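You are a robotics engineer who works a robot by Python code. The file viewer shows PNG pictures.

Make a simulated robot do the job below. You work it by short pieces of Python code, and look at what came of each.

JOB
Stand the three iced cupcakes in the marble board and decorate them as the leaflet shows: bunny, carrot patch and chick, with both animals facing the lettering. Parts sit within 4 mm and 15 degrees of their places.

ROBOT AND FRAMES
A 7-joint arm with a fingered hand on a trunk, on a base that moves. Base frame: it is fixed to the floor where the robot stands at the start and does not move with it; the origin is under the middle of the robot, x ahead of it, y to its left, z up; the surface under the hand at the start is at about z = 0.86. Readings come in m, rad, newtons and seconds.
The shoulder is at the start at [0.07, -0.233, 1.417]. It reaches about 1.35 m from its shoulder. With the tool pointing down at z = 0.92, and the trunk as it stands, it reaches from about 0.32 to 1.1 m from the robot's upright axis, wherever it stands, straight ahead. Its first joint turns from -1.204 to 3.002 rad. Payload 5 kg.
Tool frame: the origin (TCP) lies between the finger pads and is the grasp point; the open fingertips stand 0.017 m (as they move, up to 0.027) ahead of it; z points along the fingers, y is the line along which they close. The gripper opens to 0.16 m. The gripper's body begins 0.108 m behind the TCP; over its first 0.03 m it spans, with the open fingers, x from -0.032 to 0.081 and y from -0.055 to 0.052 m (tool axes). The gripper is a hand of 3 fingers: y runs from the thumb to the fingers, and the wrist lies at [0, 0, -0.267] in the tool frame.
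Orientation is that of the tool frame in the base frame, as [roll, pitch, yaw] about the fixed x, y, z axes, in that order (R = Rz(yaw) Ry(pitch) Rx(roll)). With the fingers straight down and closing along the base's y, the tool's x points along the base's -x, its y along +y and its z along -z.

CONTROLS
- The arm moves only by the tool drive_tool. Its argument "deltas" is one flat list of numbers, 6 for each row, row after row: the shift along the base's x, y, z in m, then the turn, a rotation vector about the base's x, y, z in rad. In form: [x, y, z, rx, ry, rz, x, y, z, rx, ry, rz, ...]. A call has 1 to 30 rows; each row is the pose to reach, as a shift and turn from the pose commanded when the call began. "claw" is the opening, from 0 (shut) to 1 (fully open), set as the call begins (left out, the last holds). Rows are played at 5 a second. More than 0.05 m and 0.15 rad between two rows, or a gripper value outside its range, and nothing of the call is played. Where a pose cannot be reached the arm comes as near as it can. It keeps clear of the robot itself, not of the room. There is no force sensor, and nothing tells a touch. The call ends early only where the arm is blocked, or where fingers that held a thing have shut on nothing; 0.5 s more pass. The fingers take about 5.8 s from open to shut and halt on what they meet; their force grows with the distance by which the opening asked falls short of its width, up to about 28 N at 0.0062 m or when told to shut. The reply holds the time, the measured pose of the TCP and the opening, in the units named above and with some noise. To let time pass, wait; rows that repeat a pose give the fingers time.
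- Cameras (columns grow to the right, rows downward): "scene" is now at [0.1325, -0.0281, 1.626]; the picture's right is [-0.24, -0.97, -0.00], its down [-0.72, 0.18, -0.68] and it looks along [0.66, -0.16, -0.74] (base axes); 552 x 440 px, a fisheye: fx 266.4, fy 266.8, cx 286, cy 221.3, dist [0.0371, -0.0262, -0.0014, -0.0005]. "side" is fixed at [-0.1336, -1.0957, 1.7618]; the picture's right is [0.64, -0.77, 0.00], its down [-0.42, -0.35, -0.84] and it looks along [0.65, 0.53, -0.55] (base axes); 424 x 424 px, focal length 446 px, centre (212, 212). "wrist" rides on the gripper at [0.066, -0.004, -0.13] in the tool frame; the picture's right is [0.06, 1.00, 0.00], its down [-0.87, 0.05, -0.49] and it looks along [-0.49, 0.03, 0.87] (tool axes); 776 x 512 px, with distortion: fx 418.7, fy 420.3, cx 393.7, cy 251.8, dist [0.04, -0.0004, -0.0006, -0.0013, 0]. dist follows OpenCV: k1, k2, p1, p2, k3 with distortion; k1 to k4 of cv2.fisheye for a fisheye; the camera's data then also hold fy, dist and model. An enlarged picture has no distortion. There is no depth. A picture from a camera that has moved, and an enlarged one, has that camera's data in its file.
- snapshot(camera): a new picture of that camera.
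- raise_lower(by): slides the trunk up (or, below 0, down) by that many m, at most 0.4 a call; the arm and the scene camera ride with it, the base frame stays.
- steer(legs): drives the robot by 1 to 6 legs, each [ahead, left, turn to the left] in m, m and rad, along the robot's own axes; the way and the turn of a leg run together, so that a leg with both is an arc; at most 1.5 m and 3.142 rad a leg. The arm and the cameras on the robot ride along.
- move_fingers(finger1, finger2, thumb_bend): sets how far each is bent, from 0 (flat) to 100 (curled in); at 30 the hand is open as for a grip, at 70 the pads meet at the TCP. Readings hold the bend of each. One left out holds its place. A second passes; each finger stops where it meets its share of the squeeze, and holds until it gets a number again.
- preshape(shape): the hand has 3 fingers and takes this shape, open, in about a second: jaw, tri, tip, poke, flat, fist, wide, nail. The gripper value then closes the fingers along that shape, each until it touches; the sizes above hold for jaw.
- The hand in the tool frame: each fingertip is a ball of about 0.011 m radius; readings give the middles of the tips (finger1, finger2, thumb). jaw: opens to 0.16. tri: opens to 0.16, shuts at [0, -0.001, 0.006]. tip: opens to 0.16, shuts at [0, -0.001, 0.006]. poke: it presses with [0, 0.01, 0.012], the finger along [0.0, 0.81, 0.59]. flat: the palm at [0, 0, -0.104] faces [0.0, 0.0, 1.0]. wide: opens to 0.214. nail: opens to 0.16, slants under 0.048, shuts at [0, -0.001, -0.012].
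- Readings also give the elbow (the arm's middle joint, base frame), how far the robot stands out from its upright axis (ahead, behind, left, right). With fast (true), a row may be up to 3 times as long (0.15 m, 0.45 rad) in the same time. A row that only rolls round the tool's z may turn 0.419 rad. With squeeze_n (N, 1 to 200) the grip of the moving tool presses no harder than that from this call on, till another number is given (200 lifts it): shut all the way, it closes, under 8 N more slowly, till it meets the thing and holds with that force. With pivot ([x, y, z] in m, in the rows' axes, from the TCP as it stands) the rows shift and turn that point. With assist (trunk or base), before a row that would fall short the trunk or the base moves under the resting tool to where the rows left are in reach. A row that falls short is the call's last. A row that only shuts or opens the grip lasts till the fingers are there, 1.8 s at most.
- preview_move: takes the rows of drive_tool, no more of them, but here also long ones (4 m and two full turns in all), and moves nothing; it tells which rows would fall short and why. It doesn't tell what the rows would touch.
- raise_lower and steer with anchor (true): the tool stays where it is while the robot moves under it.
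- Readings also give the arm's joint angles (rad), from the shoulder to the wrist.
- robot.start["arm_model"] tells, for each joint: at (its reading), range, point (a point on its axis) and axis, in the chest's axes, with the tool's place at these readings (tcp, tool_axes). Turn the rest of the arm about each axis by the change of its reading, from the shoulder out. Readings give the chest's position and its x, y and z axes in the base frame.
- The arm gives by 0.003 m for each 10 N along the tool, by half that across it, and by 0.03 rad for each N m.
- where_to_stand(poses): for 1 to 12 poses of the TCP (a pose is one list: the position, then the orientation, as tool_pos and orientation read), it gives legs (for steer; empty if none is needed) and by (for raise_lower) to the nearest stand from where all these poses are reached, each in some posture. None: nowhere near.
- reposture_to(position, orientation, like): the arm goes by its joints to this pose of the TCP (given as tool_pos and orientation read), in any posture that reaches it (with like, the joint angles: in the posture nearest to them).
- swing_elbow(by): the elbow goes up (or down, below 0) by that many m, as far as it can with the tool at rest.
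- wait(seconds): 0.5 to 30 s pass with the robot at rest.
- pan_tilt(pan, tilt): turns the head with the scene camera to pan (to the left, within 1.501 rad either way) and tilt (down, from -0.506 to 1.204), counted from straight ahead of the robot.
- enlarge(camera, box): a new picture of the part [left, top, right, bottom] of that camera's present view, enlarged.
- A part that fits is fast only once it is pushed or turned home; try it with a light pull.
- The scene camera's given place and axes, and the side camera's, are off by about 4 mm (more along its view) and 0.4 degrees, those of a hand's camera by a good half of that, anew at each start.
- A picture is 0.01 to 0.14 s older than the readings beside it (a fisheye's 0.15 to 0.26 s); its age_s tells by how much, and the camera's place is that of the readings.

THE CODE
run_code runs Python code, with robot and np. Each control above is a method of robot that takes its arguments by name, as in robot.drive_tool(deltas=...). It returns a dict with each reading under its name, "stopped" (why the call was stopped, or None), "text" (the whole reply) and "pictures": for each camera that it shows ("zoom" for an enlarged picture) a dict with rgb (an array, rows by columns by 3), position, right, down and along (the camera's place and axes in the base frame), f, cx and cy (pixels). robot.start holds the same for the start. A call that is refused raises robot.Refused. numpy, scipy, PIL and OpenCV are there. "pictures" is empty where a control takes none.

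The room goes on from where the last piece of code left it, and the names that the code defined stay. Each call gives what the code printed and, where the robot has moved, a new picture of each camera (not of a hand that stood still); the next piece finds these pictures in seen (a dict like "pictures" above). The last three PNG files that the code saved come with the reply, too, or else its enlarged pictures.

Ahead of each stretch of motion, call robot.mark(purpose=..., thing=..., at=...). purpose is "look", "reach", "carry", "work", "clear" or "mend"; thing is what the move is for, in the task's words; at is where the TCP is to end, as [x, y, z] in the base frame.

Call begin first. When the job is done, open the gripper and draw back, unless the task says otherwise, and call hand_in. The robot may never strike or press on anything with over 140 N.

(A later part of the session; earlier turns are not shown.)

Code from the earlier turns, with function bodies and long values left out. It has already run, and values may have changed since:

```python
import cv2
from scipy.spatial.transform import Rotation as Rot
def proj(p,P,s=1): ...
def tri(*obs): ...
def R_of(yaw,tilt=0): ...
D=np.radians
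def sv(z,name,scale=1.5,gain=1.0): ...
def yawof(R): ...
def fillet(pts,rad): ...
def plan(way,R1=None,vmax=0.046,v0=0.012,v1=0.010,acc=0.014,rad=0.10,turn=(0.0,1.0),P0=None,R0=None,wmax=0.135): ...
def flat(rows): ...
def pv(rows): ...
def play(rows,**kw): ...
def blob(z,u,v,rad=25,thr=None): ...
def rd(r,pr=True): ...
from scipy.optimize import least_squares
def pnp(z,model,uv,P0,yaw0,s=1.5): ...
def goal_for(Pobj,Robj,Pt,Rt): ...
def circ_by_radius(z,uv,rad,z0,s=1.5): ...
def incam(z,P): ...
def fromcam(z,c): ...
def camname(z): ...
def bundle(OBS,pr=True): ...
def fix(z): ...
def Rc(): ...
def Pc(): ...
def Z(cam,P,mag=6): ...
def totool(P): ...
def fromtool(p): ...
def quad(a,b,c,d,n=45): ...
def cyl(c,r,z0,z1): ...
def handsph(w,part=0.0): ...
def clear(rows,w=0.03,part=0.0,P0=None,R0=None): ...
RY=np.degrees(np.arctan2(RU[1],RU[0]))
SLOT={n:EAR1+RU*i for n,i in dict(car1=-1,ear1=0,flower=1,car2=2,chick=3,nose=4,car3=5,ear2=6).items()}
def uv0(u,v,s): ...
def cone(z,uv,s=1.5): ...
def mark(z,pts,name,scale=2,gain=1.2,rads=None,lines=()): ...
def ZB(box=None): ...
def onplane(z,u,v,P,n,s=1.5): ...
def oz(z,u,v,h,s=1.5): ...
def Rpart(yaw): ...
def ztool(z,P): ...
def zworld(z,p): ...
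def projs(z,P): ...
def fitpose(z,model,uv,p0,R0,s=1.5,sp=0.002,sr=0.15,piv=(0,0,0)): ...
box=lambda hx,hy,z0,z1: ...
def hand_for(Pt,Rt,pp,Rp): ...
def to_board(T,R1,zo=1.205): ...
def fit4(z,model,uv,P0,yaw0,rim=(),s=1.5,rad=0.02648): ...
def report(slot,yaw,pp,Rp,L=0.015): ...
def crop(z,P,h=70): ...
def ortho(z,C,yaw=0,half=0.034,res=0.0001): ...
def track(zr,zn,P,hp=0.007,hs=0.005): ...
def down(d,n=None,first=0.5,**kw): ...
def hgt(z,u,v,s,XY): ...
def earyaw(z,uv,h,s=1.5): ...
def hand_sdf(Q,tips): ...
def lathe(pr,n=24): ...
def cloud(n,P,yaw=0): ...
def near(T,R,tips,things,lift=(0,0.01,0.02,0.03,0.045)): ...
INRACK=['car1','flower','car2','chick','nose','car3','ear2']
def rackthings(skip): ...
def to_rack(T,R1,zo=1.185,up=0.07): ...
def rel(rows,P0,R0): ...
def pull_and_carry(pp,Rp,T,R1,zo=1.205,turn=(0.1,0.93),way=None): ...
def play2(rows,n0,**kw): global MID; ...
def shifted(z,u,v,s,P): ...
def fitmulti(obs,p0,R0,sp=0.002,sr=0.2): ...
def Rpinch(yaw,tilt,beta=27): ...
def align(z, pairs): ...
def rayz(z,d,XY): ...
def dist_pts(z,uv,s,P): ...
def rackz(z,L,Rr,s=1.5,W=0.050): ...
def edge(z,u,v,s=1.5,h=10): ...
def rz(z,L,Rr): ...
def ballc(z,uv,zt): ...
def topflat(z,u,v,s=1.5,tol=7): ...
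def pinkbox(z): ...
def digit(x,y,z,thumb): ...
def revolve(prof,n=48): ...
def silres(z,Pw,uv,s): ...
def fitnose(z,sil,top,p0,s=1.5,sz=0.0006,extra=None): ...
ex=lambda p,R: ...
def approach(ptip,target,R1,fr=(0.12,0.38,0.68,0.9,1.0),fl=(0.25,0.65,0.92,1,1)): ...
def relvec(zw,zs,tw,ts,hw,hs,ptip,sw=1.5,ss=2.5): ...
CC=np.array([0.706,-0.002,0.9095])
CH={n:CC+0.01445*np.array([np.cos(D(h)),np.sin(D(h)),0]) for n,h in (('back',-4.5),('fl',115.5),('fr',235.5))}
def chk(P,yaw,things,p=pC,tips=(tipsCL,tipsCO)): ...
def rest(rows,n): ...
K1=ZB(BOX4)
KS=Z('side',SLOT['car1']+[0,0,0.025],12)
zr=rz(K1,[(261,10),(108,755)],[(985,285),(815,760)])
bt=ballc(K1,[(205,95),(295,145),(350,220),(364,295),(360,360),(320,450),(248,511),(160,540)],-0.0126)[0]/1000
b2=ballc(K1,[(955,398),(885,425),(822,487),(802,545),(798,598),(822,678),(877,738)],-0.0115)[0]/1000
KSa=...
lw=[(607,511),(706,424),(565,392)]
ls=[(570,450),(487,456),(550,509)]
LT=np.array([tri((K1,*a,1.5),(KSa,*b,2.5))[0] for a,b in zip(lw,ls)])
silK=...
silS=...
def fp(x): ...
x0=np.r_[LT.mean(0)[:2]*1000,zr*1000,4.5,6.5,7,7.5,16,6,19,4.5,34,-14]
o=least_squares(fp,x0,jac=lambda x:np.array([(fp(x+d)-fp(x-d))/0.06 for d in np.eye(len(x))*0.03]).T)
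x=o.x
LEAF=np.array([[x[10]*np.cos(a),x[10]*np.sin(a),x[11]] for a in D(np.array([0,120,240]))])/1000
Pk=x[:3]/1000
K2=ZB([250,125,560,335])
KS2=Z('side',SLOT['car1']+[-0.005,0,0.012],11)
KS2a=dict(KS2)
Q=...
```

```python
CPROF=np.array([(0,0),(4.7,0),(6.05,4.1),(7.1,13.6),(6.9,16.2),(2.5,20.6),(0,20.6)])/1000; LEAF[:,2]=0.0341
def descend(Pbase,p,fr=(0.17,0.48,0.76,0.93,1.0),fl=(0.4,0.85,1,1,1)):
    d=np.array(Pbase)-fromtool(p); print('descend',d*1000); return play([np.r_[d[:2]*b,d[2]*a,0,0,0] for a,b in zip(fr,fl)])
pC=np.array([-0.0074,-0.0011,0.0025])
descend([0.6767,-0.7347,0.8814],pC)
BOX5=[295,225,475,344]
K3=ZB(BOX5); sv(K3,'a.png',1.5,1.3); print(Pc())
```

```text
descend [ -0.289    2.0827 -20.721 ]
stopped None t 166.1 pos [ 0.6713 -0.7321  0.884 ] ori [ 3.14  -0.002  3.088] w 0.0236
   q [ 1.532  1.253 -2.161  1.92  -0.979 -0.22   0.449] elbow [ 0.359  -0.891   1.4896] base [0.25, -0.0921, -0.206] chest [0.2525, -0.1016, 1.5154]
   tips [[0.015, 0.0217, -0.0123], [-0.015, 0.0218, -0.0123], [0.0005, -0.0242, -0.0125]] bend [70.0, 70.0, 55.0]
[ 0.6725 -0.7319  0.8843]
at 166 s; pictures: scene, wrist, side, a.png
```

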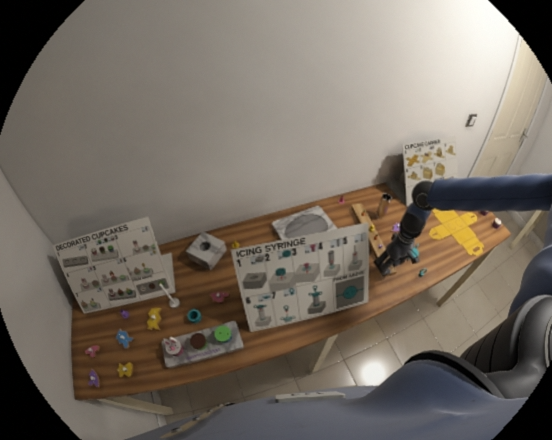

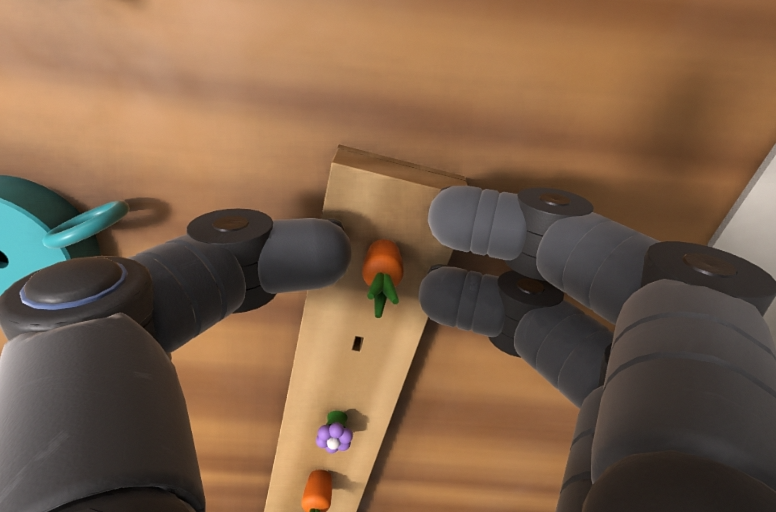

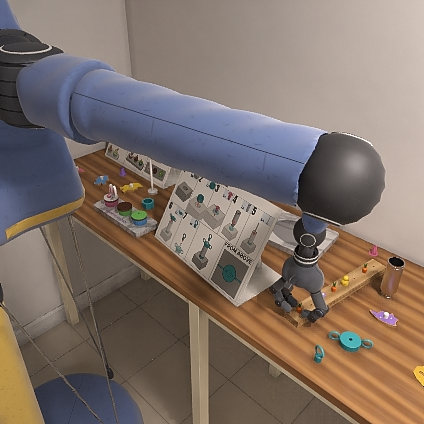

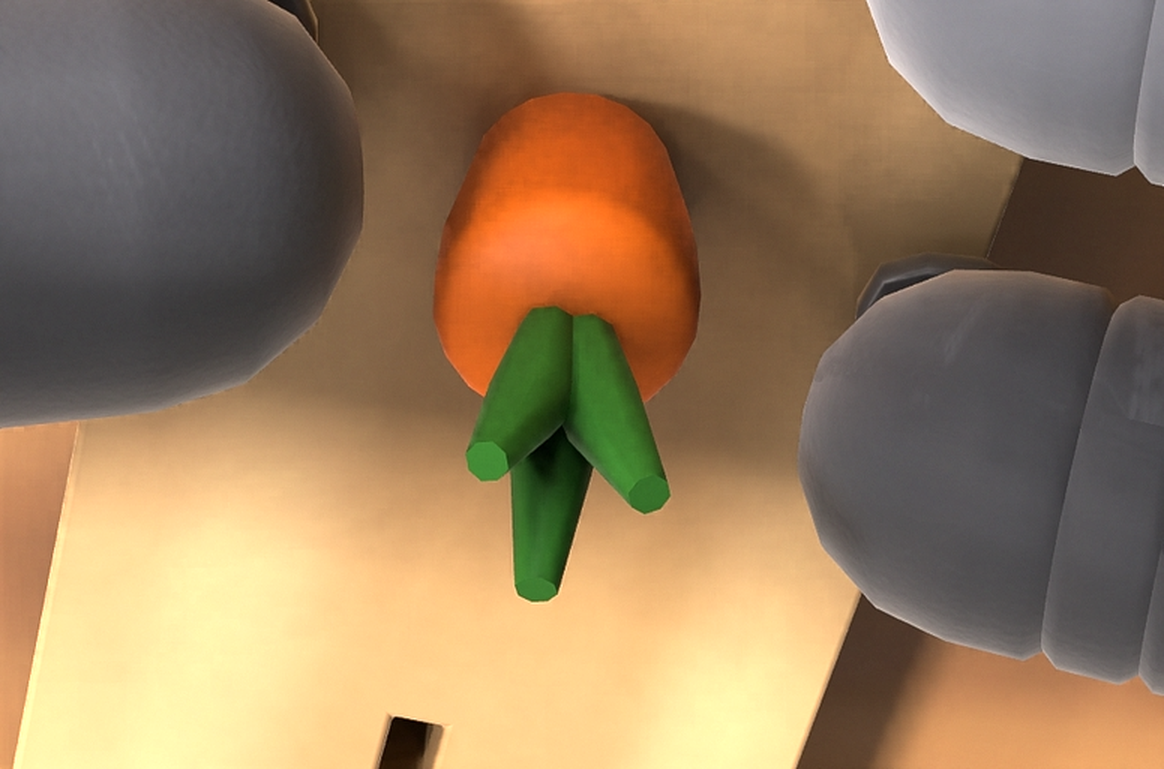

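```python
def orange_sil(z,s=1.5,n=40):
    a=cv2.GaussianBlur(np.asarray(z['rgb']).astype(np.float32),(0,0),0.8); return a
def fitcar(z,lw,sil,p0,R0,s=1.5,sz=0.001,upright=False,tip=None,L=0.0135):
    M=revolve(CPROF)
    def f(x):
        R=Rot.from_rotvec(x[3:])*R0; p=p0+x[:3]
        e=silres(z,zworld(z,R.apply(M)+p),sil,s)+list(2*np.ravel(projs(z,zworld(z,R.apply(LEAF)+p))-[uv0(*q,s) for q in lw]))
        if tip is not None: e+=list(proj(z,zworld(z,R.apply([0,0,-L])+p))-np.array(uv0(*tip,s)))
        if upright: e+=list((z['R']*R).apply([0,0,1])[:2]/0.003)
        return np.r_[e,x[2]/sz]
    o=least_squares(f,np.zeros(6),x_scale=[1e-3]*3+[1e-2]*3,jac=lambda x:np.array([(f(x+d)-f(x-d))/(2*d.sum()) for d in np.diag([2e-5]*3+[2e-3]*3)]).T)
    R=Rot.from_rotvec(o.x[3:])*R0; p=p0+o.x[:3]; l=(z['R']*R).apply([1,0,0])
    print('base',np.round(p*1000,1),'mid',np.round((p+R.apply([0,0,0.015]))*1000,1),'up',np.round(R.apply([0,0,1]),3),'tilt',np.degrees(np.arccos(-R.apply([0,0,1])[2])).round(1),'leaf heading',np.degrees(np.arctan2(l[1],l[0])).round(1),'rms',np.sqrt(np.mean(o.fun**2)).round(2)); return p,R
pk,Rk=fitcar(K1,lw,silK,ztool(K1,[0.6767,-0.7347,0.8814]),K1['R'].inv()*Rpart(RY))
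sil=[(570,92),(615,101),(652,129),(675,180),(693,245),(701,295),(695,338),(672,378),(650,398),(483,396),(453,368),(436,325),(434,280),(443,225),(462,175),(487,130),(525,101)]
pk,Rk=fitcar(K3,[(536,588),(649,494),(487,461)],sil,pC,K3['R'].inv()*Rpart(RY))
pk,Rk=fitcar(K3,[(536,588),(649,494),(487,461)],sil,pC,K3['R'].inv()*Rpart(RY),upright=True)
rz(K3,[(74,440),(16,755)],[(1020,168),(790,755)]); print(Rc().apply([0,0,1]))
```

```text
base [-7.7  1.  23.5] mid [-7.5  0.9  8.5] up [ 0.011 -0.003 -1.   ] tilt 0.6 leaf heading -13.4 rms 0.68
base [-6.5 -2.4  4. ] mid [ -6.3  -2.4 -11. ] up [ 0.011  0.002 -1.   ] tilt 0.6 leaf heading -13.5 rms 1.14
base [-6.6 -2.4  4.3] mid [ -6.5  -2.3 -10.7] up [ 0.007  0.001 -1.   ] tilt 0.4 leaf heading -13.5 rms 1.21
width 49.61 rack z 0.8793 TCP above rack 5.01
[-0.0012  0.0003 -1.    ]
at 166 s; pictures: none, as the robot has not moved
```

```python
d=Rc().apply([0.0009,-0.0011,0.0005])
play([np.r_[d,0,0,0]]*4,claw=0.048,squeeze_n=8)
K4=ZB(BOX5); sv(K4,'a.png',1.5,1.4); print(Pc())
KS4=Z('side',SLOT['car1']+[-0.005,0,0.012],11); sv(KS4,'b.png',2.5,1.2)
```

```text
stopped None t 167.4 pos [ 0.6714 -0.7317  0.8835] ori [ 3.14  -0.002  3.088] w 0.0083
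   q [ 1.531  1.253 -2.161  1.918 -0.977 -0.22   0.447] elbow [ 0.3598 -0.8912  1.4868] base [0.25, -0.0921, -0.206] chest [0.2526, -0.1018, 1.5154]
   tips [[0.0145, 0.0117, -0.0124], [-0.0148, 0.0124, -0.0117], [0.0001, -0.016, -0.0136]] bend [74.0, 73.0, 59.0]
[ 0.6708 -0.7317  0.8824]
at 167 s; pictures: scene, wrist, side, a.png, b.png
```

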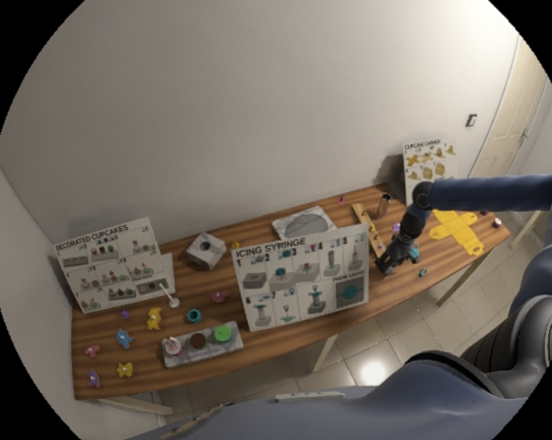

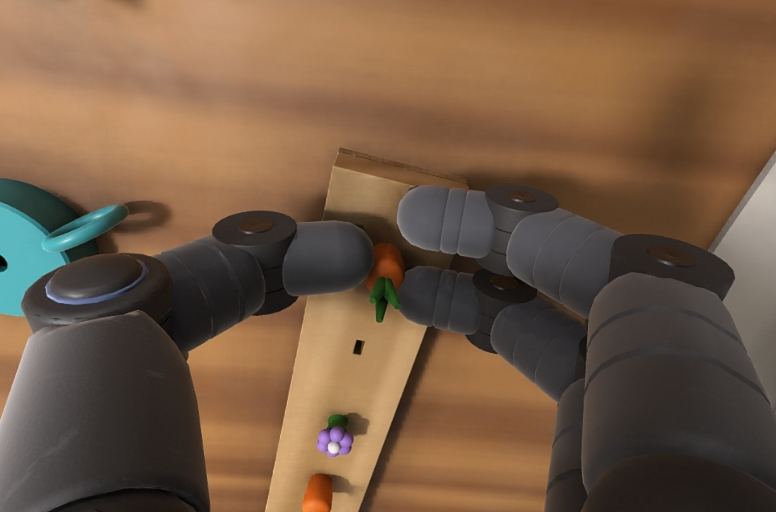

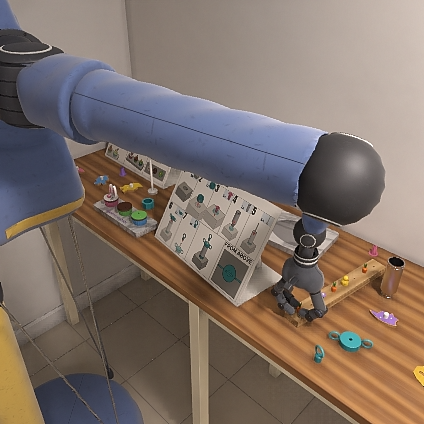

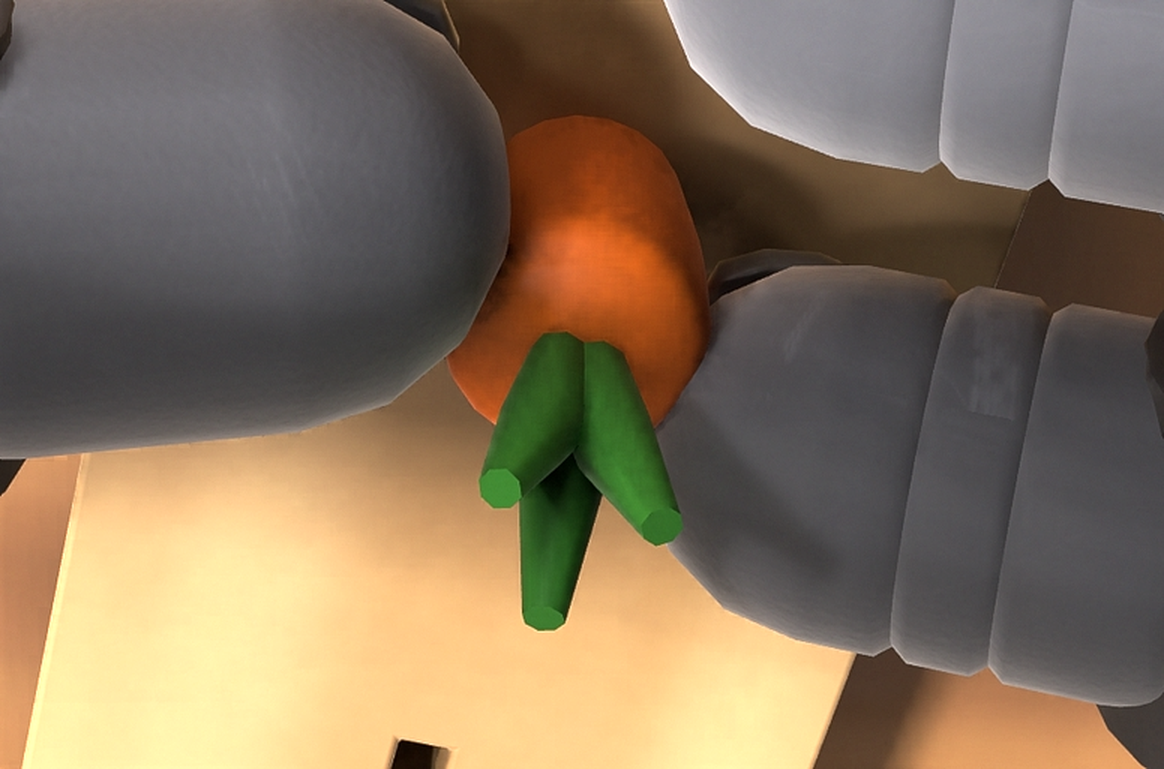

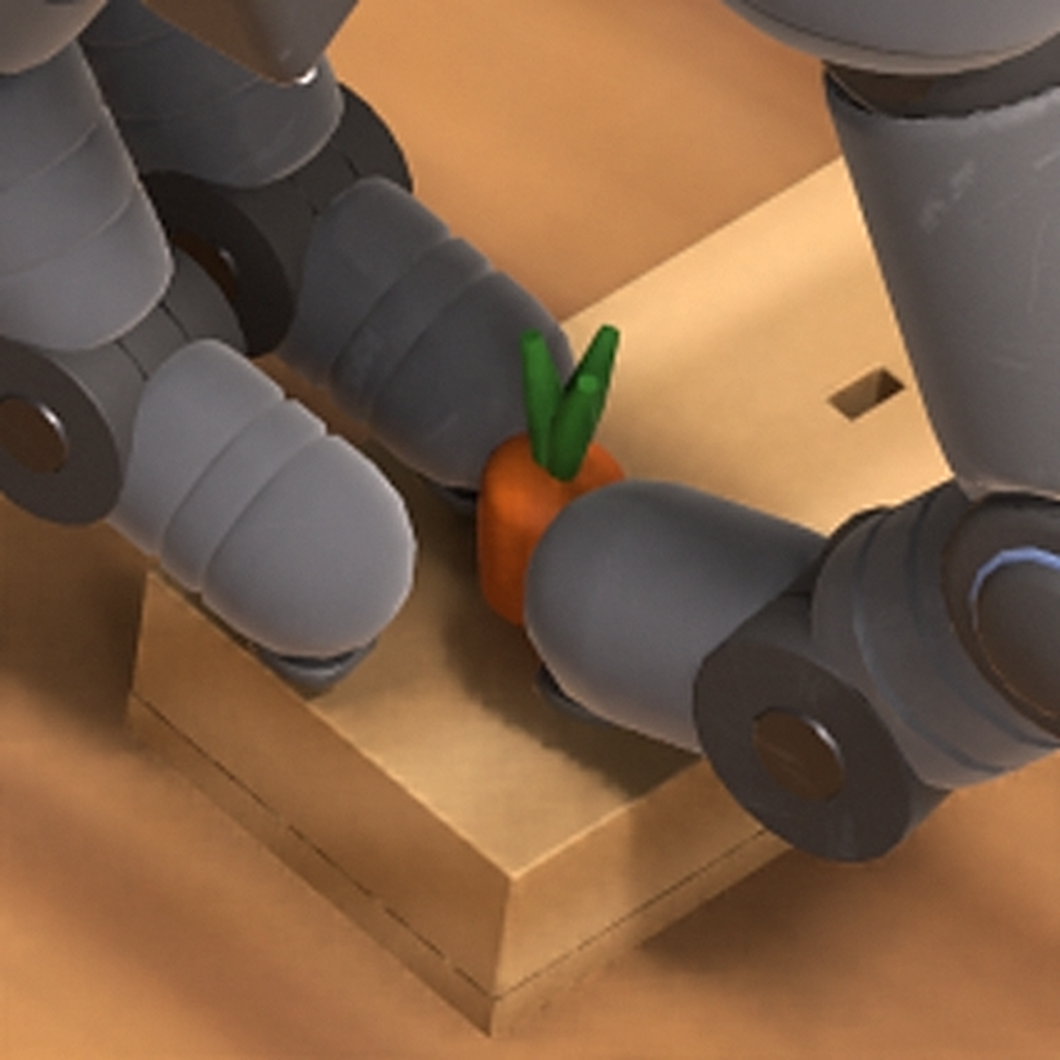

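```python
sil=[(580,115),(622,124),(660,152),(683,200),(701,265),(708,320),(703,360),(680,400),(495,422),(465,395),(448,358),(512,138),(540,121)]
pk,Rk=fitcar(K4,[(543,617),(660,526),(500,488)],sil,pC,K4['R'].inv()*Rpart(RY))
def greenc(z):
    a=np.asarray(z['rgb']).astype(float); m=(a[...,1]>1.35*a[...,0])&(a[...,1]>1.5*a[...,2])&(a[...,1]>15); m[:,:270]=0; m[:,520:]=0; m[:180]=0; m[470:]=0; v,u=np.nonzero(m); return np.array([u.mean(),v.mean()])*1.5,len(u)
def carry(T,R1,zo=1.2,turn=(0.1,0.9),xm=None):
    P=Pc(); R=Rc(); pre=np.array([[0,0,z,0,0,0] for z in (0.002,0.008,0.018)]); P=P+[0,0,0.018]
    way=[[P[0],P[1],1.06],[max(0.735,P[0]-0.06),P[1]+0.02,zo-0.005-0.3*max(0,P[0]-0.85)],[0.78+0.35*max(0,P[0]-0.77),-0.42,zo],[0.755,max(-0.08,T[1]-0.06),zo],T+[0,0,0.10],T]
    return np.vstack([pre,rel(plan(way,R1,rad=0.08,turn=turn,v0=0.014,v1=0.008,P0=P,R0=R,vmax=0.049,acc=0.017),P,R)])
LEAFH=-94.5+120
R1=R_of(D(yawof(Rc())+LEAFH-RY)); T=CH['back']+[0,0,0.002]-R1.apply(pk)+[0,0,0.028]
rows=carry(T,R1); t=pv(rows); c=clear(rows,0.045,0.01)
if 'fall short: row' not in t and c>0.012:
    robot.mark(purpose='carry',thing='carrot',at=[float(x) for x in T-[0,0,0.028]])
    play(rows[:2]); K5=ZB(BOX5); g0,g1=greenc(K4),greenc(K5); print(g0,g1); sv(K5,'a.png',1.5,1.4)
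    if np.linalg.norm(g0[0]-g1[0])<35:
        play(rest(rows,2)); INRACK.remove('car1')
        K6=ZB([295,210,475,329]); sv(K6,'a.png',1.5,1.5); K7=ZB([280,160,500,305]); sv(K7,'b.png',1.5,1.8); print(Pc(),T)
        KS6=Z('side',CC+[0,0,0.025],20); sv(KS6,'c.png',2.5,1.5)
```

```text
base [-7.8 -1.8  3.8] mid [ -7.7  -1.8 -11.2] up [ 0.006  0.002 -1.   ] tilt 0.4 leaf heading -15.6 rms 1.01
29 rows: every row is in reach
clearance {'syr': 0.047, 'cupl': 0.215, 'plunger': 0.155, 'barrel': 0.221}
stopped None t 168.3 pos [ 0.6717 -0.7322  0.8912] ori [ 3.14  -0.002  3.088] w 0.0066
   q [ 1.541  1.26  -2.154  1.929 -0.993 -0.216  0.45 ] elbow [ 0.3531 -0.8916  1.4908] base [0.25, -0.0921, -0.206] chest [0.2525, -0.1016, 1.5154]
   tips [[0.0147, 0.0111, -0.0122], [-0.0148, 0.0124, -0.0117], [-0.0007, -0.0163, -0.0133]] bend [74.0, 73.0, 59.0]
(array([573.1194, 465.979 ]), 13839) (array([578.4485, 353.0605]), 9672)
at 168 s; pictures: scene, wrist, side, a.png
```

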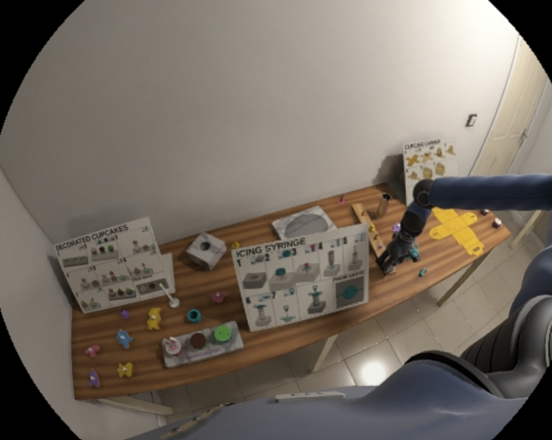

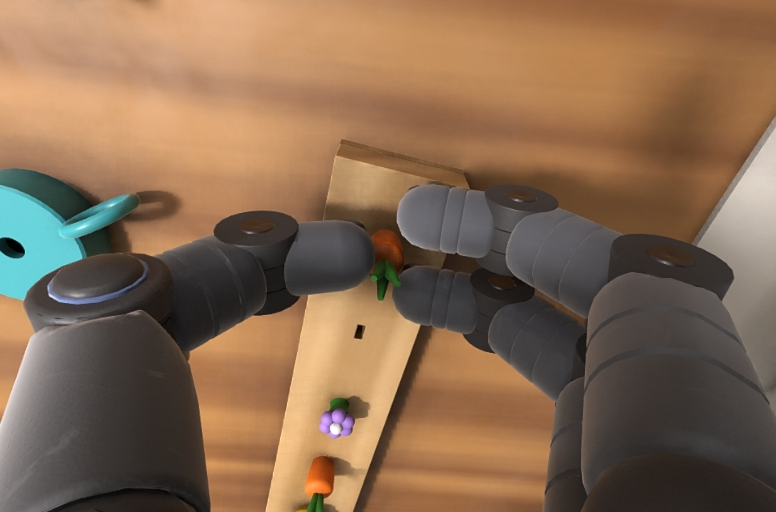

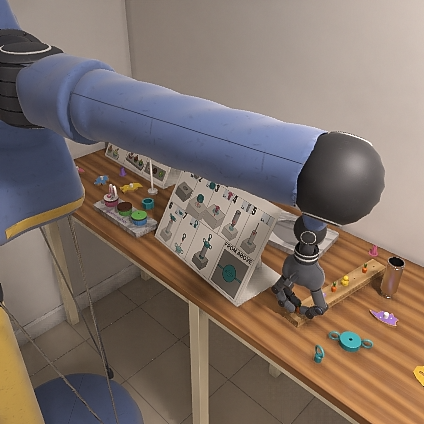

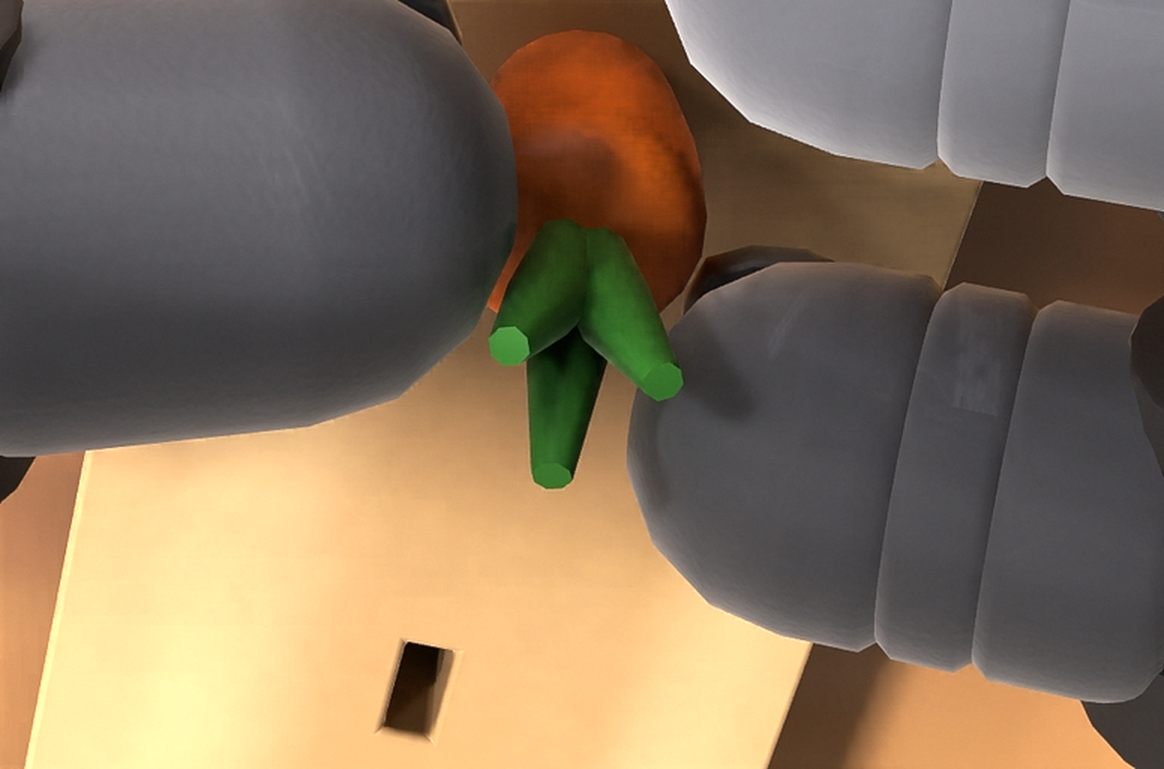

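```python
robot.mark(purpose='mend',thing='carrot',at=[float(x) for x in Pc()-[0,0,0.0085]])
d=Rc().apply([0,-0.0003,0]); d[2]=-0.0085
play([np.r_[d*f,0,0,0] for f in (0.15,0.6,1)],claw=0.10)
K8=ZB(BOX5); sv(K8,'a.png',1.5,1.4); g=greenc(K8); print(g,g0,Pc())
if np.linalg.norm(g[0]-g0[0]-[8,0])<25:
    play(np.zeros((1,6)),claw=0.0,squeeze_n=8)
    K9=ZB(BOX5); sv(K9,'b.png',1.5,1.4); print(greenc(K9),Pc())
```

```text
stopped None t 169.3 pos [ 0.6705 -0.7319  0.8836] ori [ 3.14  -0.002  3.088] w 0.015
   q [ 1.527  1.255 -2.155  1.918 -0.981 -0.22   0.445] elbow [ 0.3578 -0.8875  1.4877] base [0.25, -0.0921, -0.206] chest [0.2526, -0.1017, 1.5154]
   tips [[0.0151, 0.0176, -0.012], [-0.0148, 0.0186, -0.0121], [-0.0002, -0.0195, -0.0137]] bend [72.0, 71.0, 57.0]
(array([589.0735, 445.858 ]), 13098) (array([573.1194, 465.979 ]), 13839) [ 0.6713 -0.7327  0.8837]
stopped None t 170.8 pos [ 0.6706 -0.7319  0.8834] ori [ 3.14  -0.002  3.088] w 0.0037
   q [ 1.525  1.255 -2.155  1.918 -0.979 -0.22   0.445] elbow [ 0.3578 -0.8875  1.4877] base [0.25, -0.0921, -0.206] chest [0.2526, -0.1018, 1.5154]
   tips [[0.0153, 0.007, -0.012], [-0.0154, 0.0143, -0.012], [-0.0004, -0.0149, -0.014]] bend [76.0, 73.0, 60.0]
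(array([604.9629, 451.4137]), 12806) [ 0.6714 -0.7327  0.8836]
at 171 s; pictures: scene, wrist, side, a.png, b.png
```

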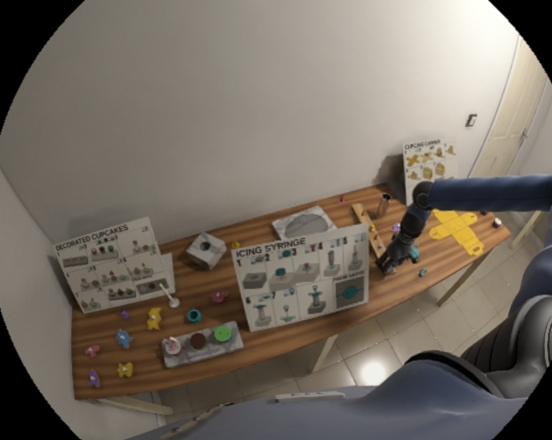

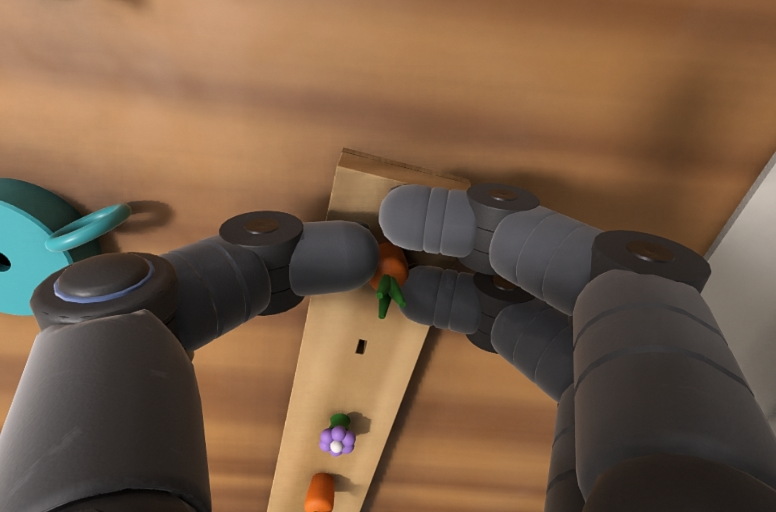

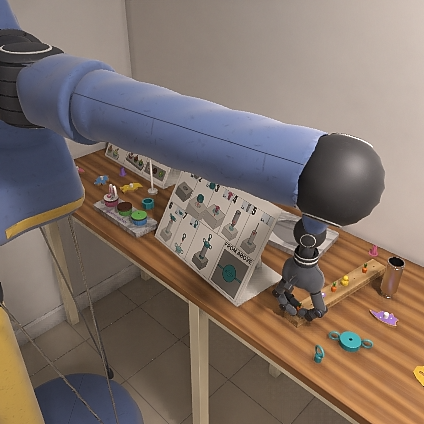

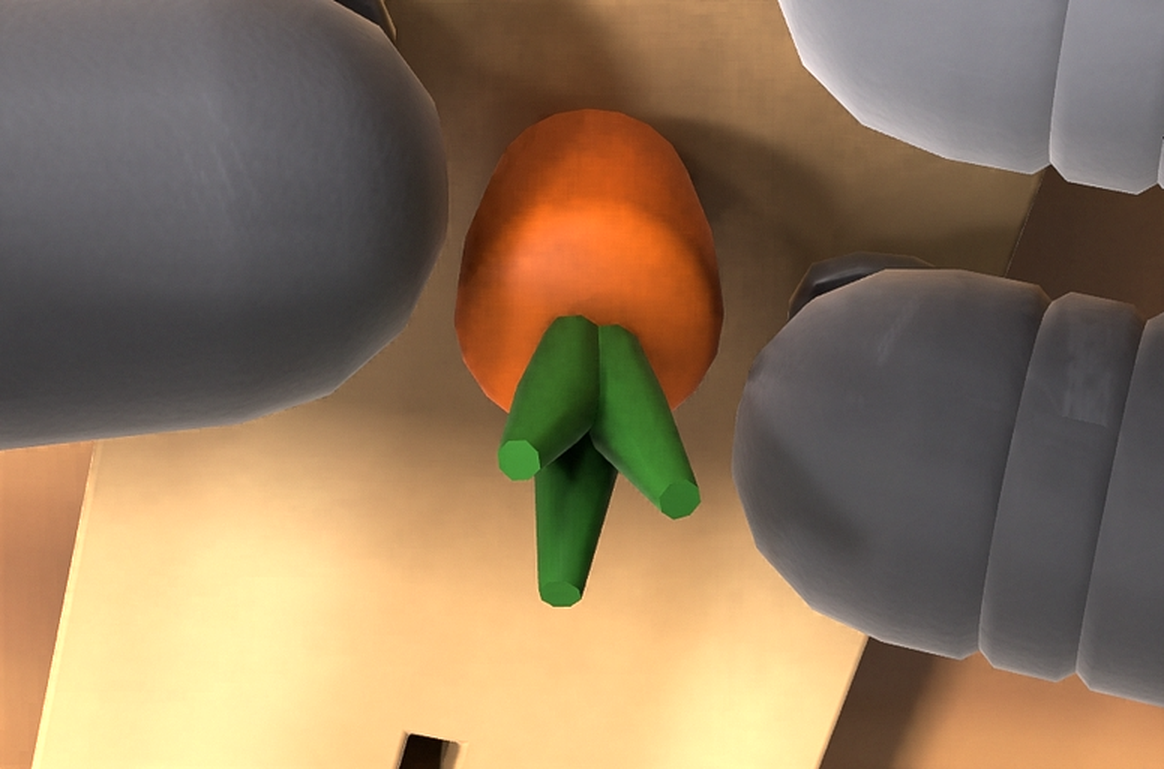

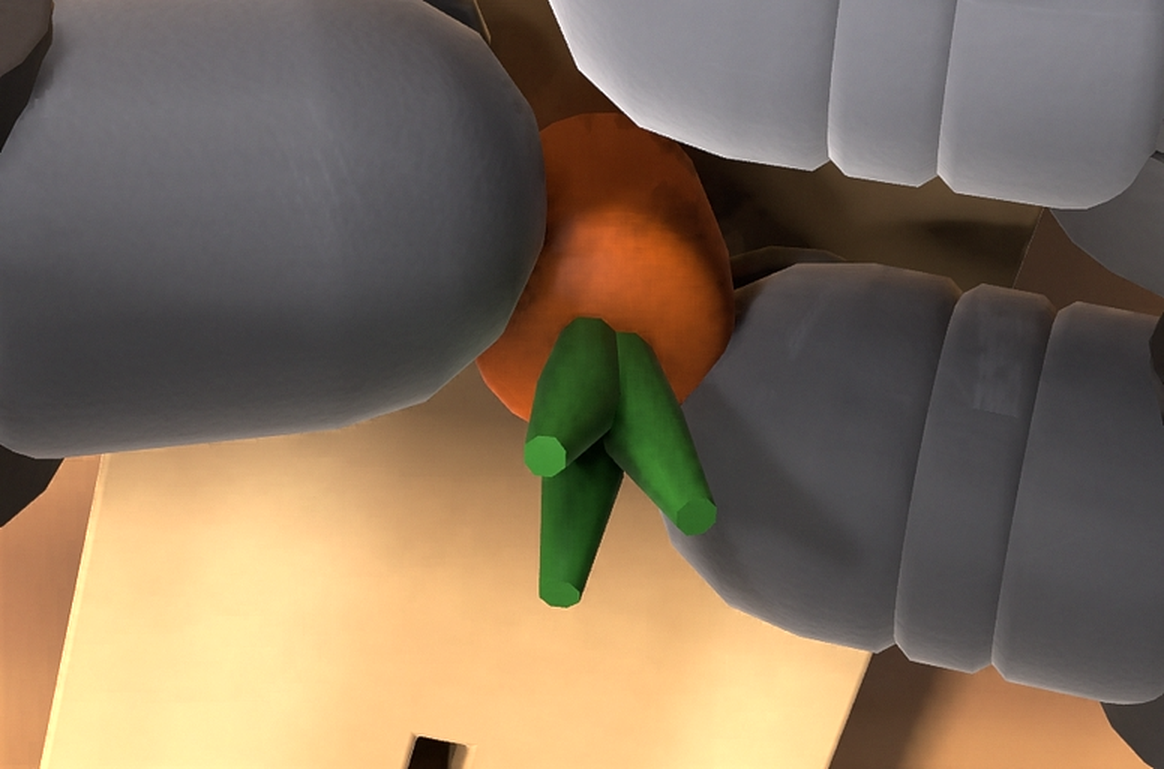

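```python
sil=[(595,112),(622,113),(690,155),(712,215),(730,270),(734,315),(724,355),(690,398),(525,419),(495,395),(478,360),(542,129),(565,117)]
pk,Rk=fitcar(K9,[(560,594),(696,515),(545,456)],sil,pk,K9['R'].inv()*Rpart(RY-8))
def headof(R): l=R.apply([1,0,0]); return np.degrees(np.arctan2(l[1],l[0]))
R1=R_of(D(yawof(Rc())+LEAFH-headof(Rc()*Rk))); T=CH['back']+[0,0,0.002]-R1.apply(pk)+[0,0,0.028]; print(yawof(R1))
rows=carry(T,R1); rows[:3,:3]+=Rc().apply([0,-0.0004,0]); t=pv(rows); c=clear(rows,0.045,0.01)
if 'fall short: row' not in t and c>0.012:
    robot.mark(purpose='carry',thing='carrot',at=[float(x) for x in T-[0,0,0.028]])
    play(rows[:2]); K5=ZB(BOX5); g0,g1=greenc(K9),greenc(K5); print(g0,g1); sv(K5,'a.png',1.5,1.4)
    if np.linalg.norm(g0[0]-g1[0])<45:
        play(rest(rows,2)); INRACK.remove('car1')
        K6=ZB([295,210,475,329]); sv(K6,'a.png',1.5,1.5); K7=ZB([280,160,500,305]); sv(K7,'b.png',1.5,1.8); print(Pc(),T)
        KS6=Z('side',CC+[0,0,0.025],20); sv(KS6,'c.png',2.5,1.5)
```

```text
base [-7.6 -0.7  3.9] mid [ -7.   -0.5 -11.1] up [ 0.04   0.011 -0.999] tilt 2.4 leaf heading -25.0 rms 1.54
47.344974672660896
29 rows: every row is in reach
clearance {'syr': 0.048, 'cupl': 0.208, 'plunger': 0.147, 'barrel': 0.22}
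stopped None t 171.7 pos [ 0.6715 -0.7337  0.8926] ori [ 3.14  -0.002  3.088] w 0.0026
   q [ 1.536  1.264 -2.147  1.927 -0.998 -0.216  0.449] elbow [ 0.3532 -0.8913  1.4936] base [0.25, -0.0921, -0.206] chest [0.2525, -0.1017, 1.5154]
   tips [[0.0155, 0.0063, -0.0139], [-0.0155, 0.0144, -0.0106], [-0.0004, -0.0154, -0.0128]] bend [76.0, 73.0, 60.0]
(array([604.9629, 451.4137]), 12806) (array([603.5538, 445.8294]), 12808)
stopped stopped in row 7: the held thing left the tool; the commanded pose is now the measured one t 173.5 pos [ 0.7118 -0.7194  1.1456] ori [ 3.141 -0.002 -3.113] w 0.0
   q [ 1.887  1.307 -1.967  2.079 -1.456  0.021  0.517] elbow [ 0.3314 -0.8904  1.5626] base [0.25, -0.0921, -0.206] chest [0.2527, -0.1011, 1.5178]
t: 173.5
tool_pos: [0.7118, -0.7194, 1.1456]
orientation: [3.141, -0.002, -3.113]
grip_width: 0.0
shape: nail
bend: [76.0, 76.0, 86.0]
fingertips: [[0.0146, 0.0046, -0.0123], [-0.0149, 0.0061, -0.0128], [-0.0001, -0.009, -0.0151]]
joint angles: [1.887, 1.307, -1.967, 2.079, -1.456, 0.021, 0.517]
elbow: [0.3314, -0.8904, 1.5626]
joints allow a turn about the tool's z of: [2.443, -3.491]
trunk travel left (down, up): [-0.909, 0.031]
robot x, y, heading: [0.25, -0.0921, -0.206]
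stands out: [0.651, 0.28, 0.28, 0.865]
chest position: [0.2527, -0.1011, 1.5178]
chest axes: [[0.9777, -0.2098, -0.0032], [0.2098, 0.9777, 0.0055], [0.002, -0.0061, 1.0]]
head pan, tilt: [-0.237, 0.826]
stopped in row 7: the held thing left the tool; the commanded pose is now the measured one
Traceback (most recent call last):
  File "code117", line 10, in <module>
    play(rest(rows,2)); INRACK.remove('car1')
    ~~~~^^^^^^^^^^^^^^
  File "code18", line 36, in play
    if r['stopped']: print(r['text']); raise RuntimeError('stopped')
                                       ^^^^^^^^^^^^^^^^^^^^^^^^^^^^^
RuntimeError: stopped
at 174 s; pictures: scene, wrist, side, a.png
```

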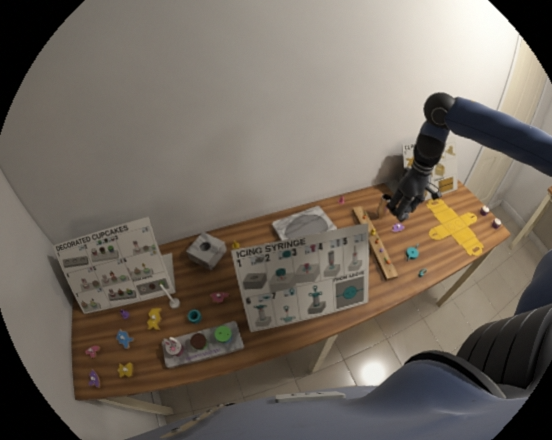

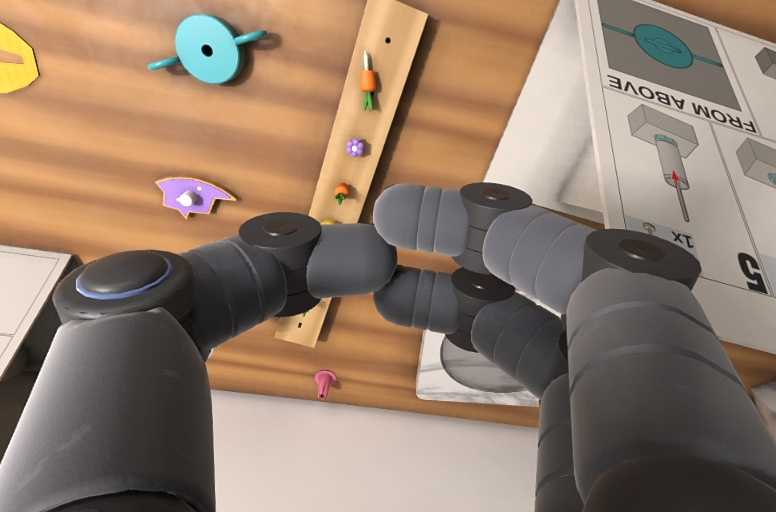

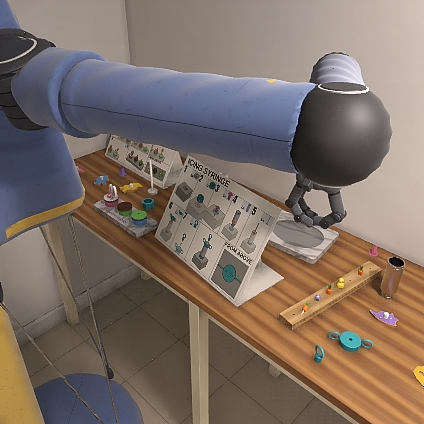

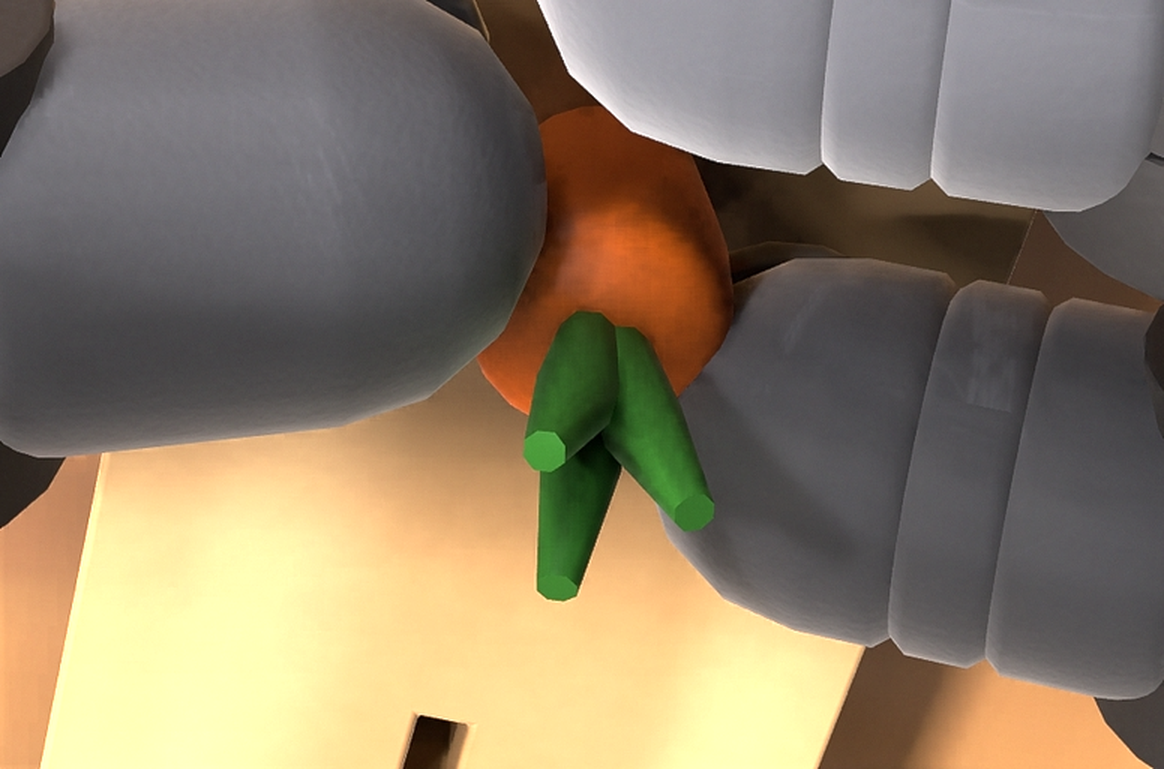

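```python
A1=Z('side',[0.81,-0.77,0.89],3.3); sv(A1,'a.png',2.5,1.2)
A2=Z('scene',[0.80,-0.77,0.89],5); sv(A2,'b.png',2,1.4)
A3=ZB([250,0,510,172]); sv(A3,'c.png',1.5,1.1); print(Pc(),yawof(Rc()))
```

```text
[ 0.7118 -0.7188  1.1465] 1.5822446371881091
at 174 s; pictures: a.png, b.png, c.png
```

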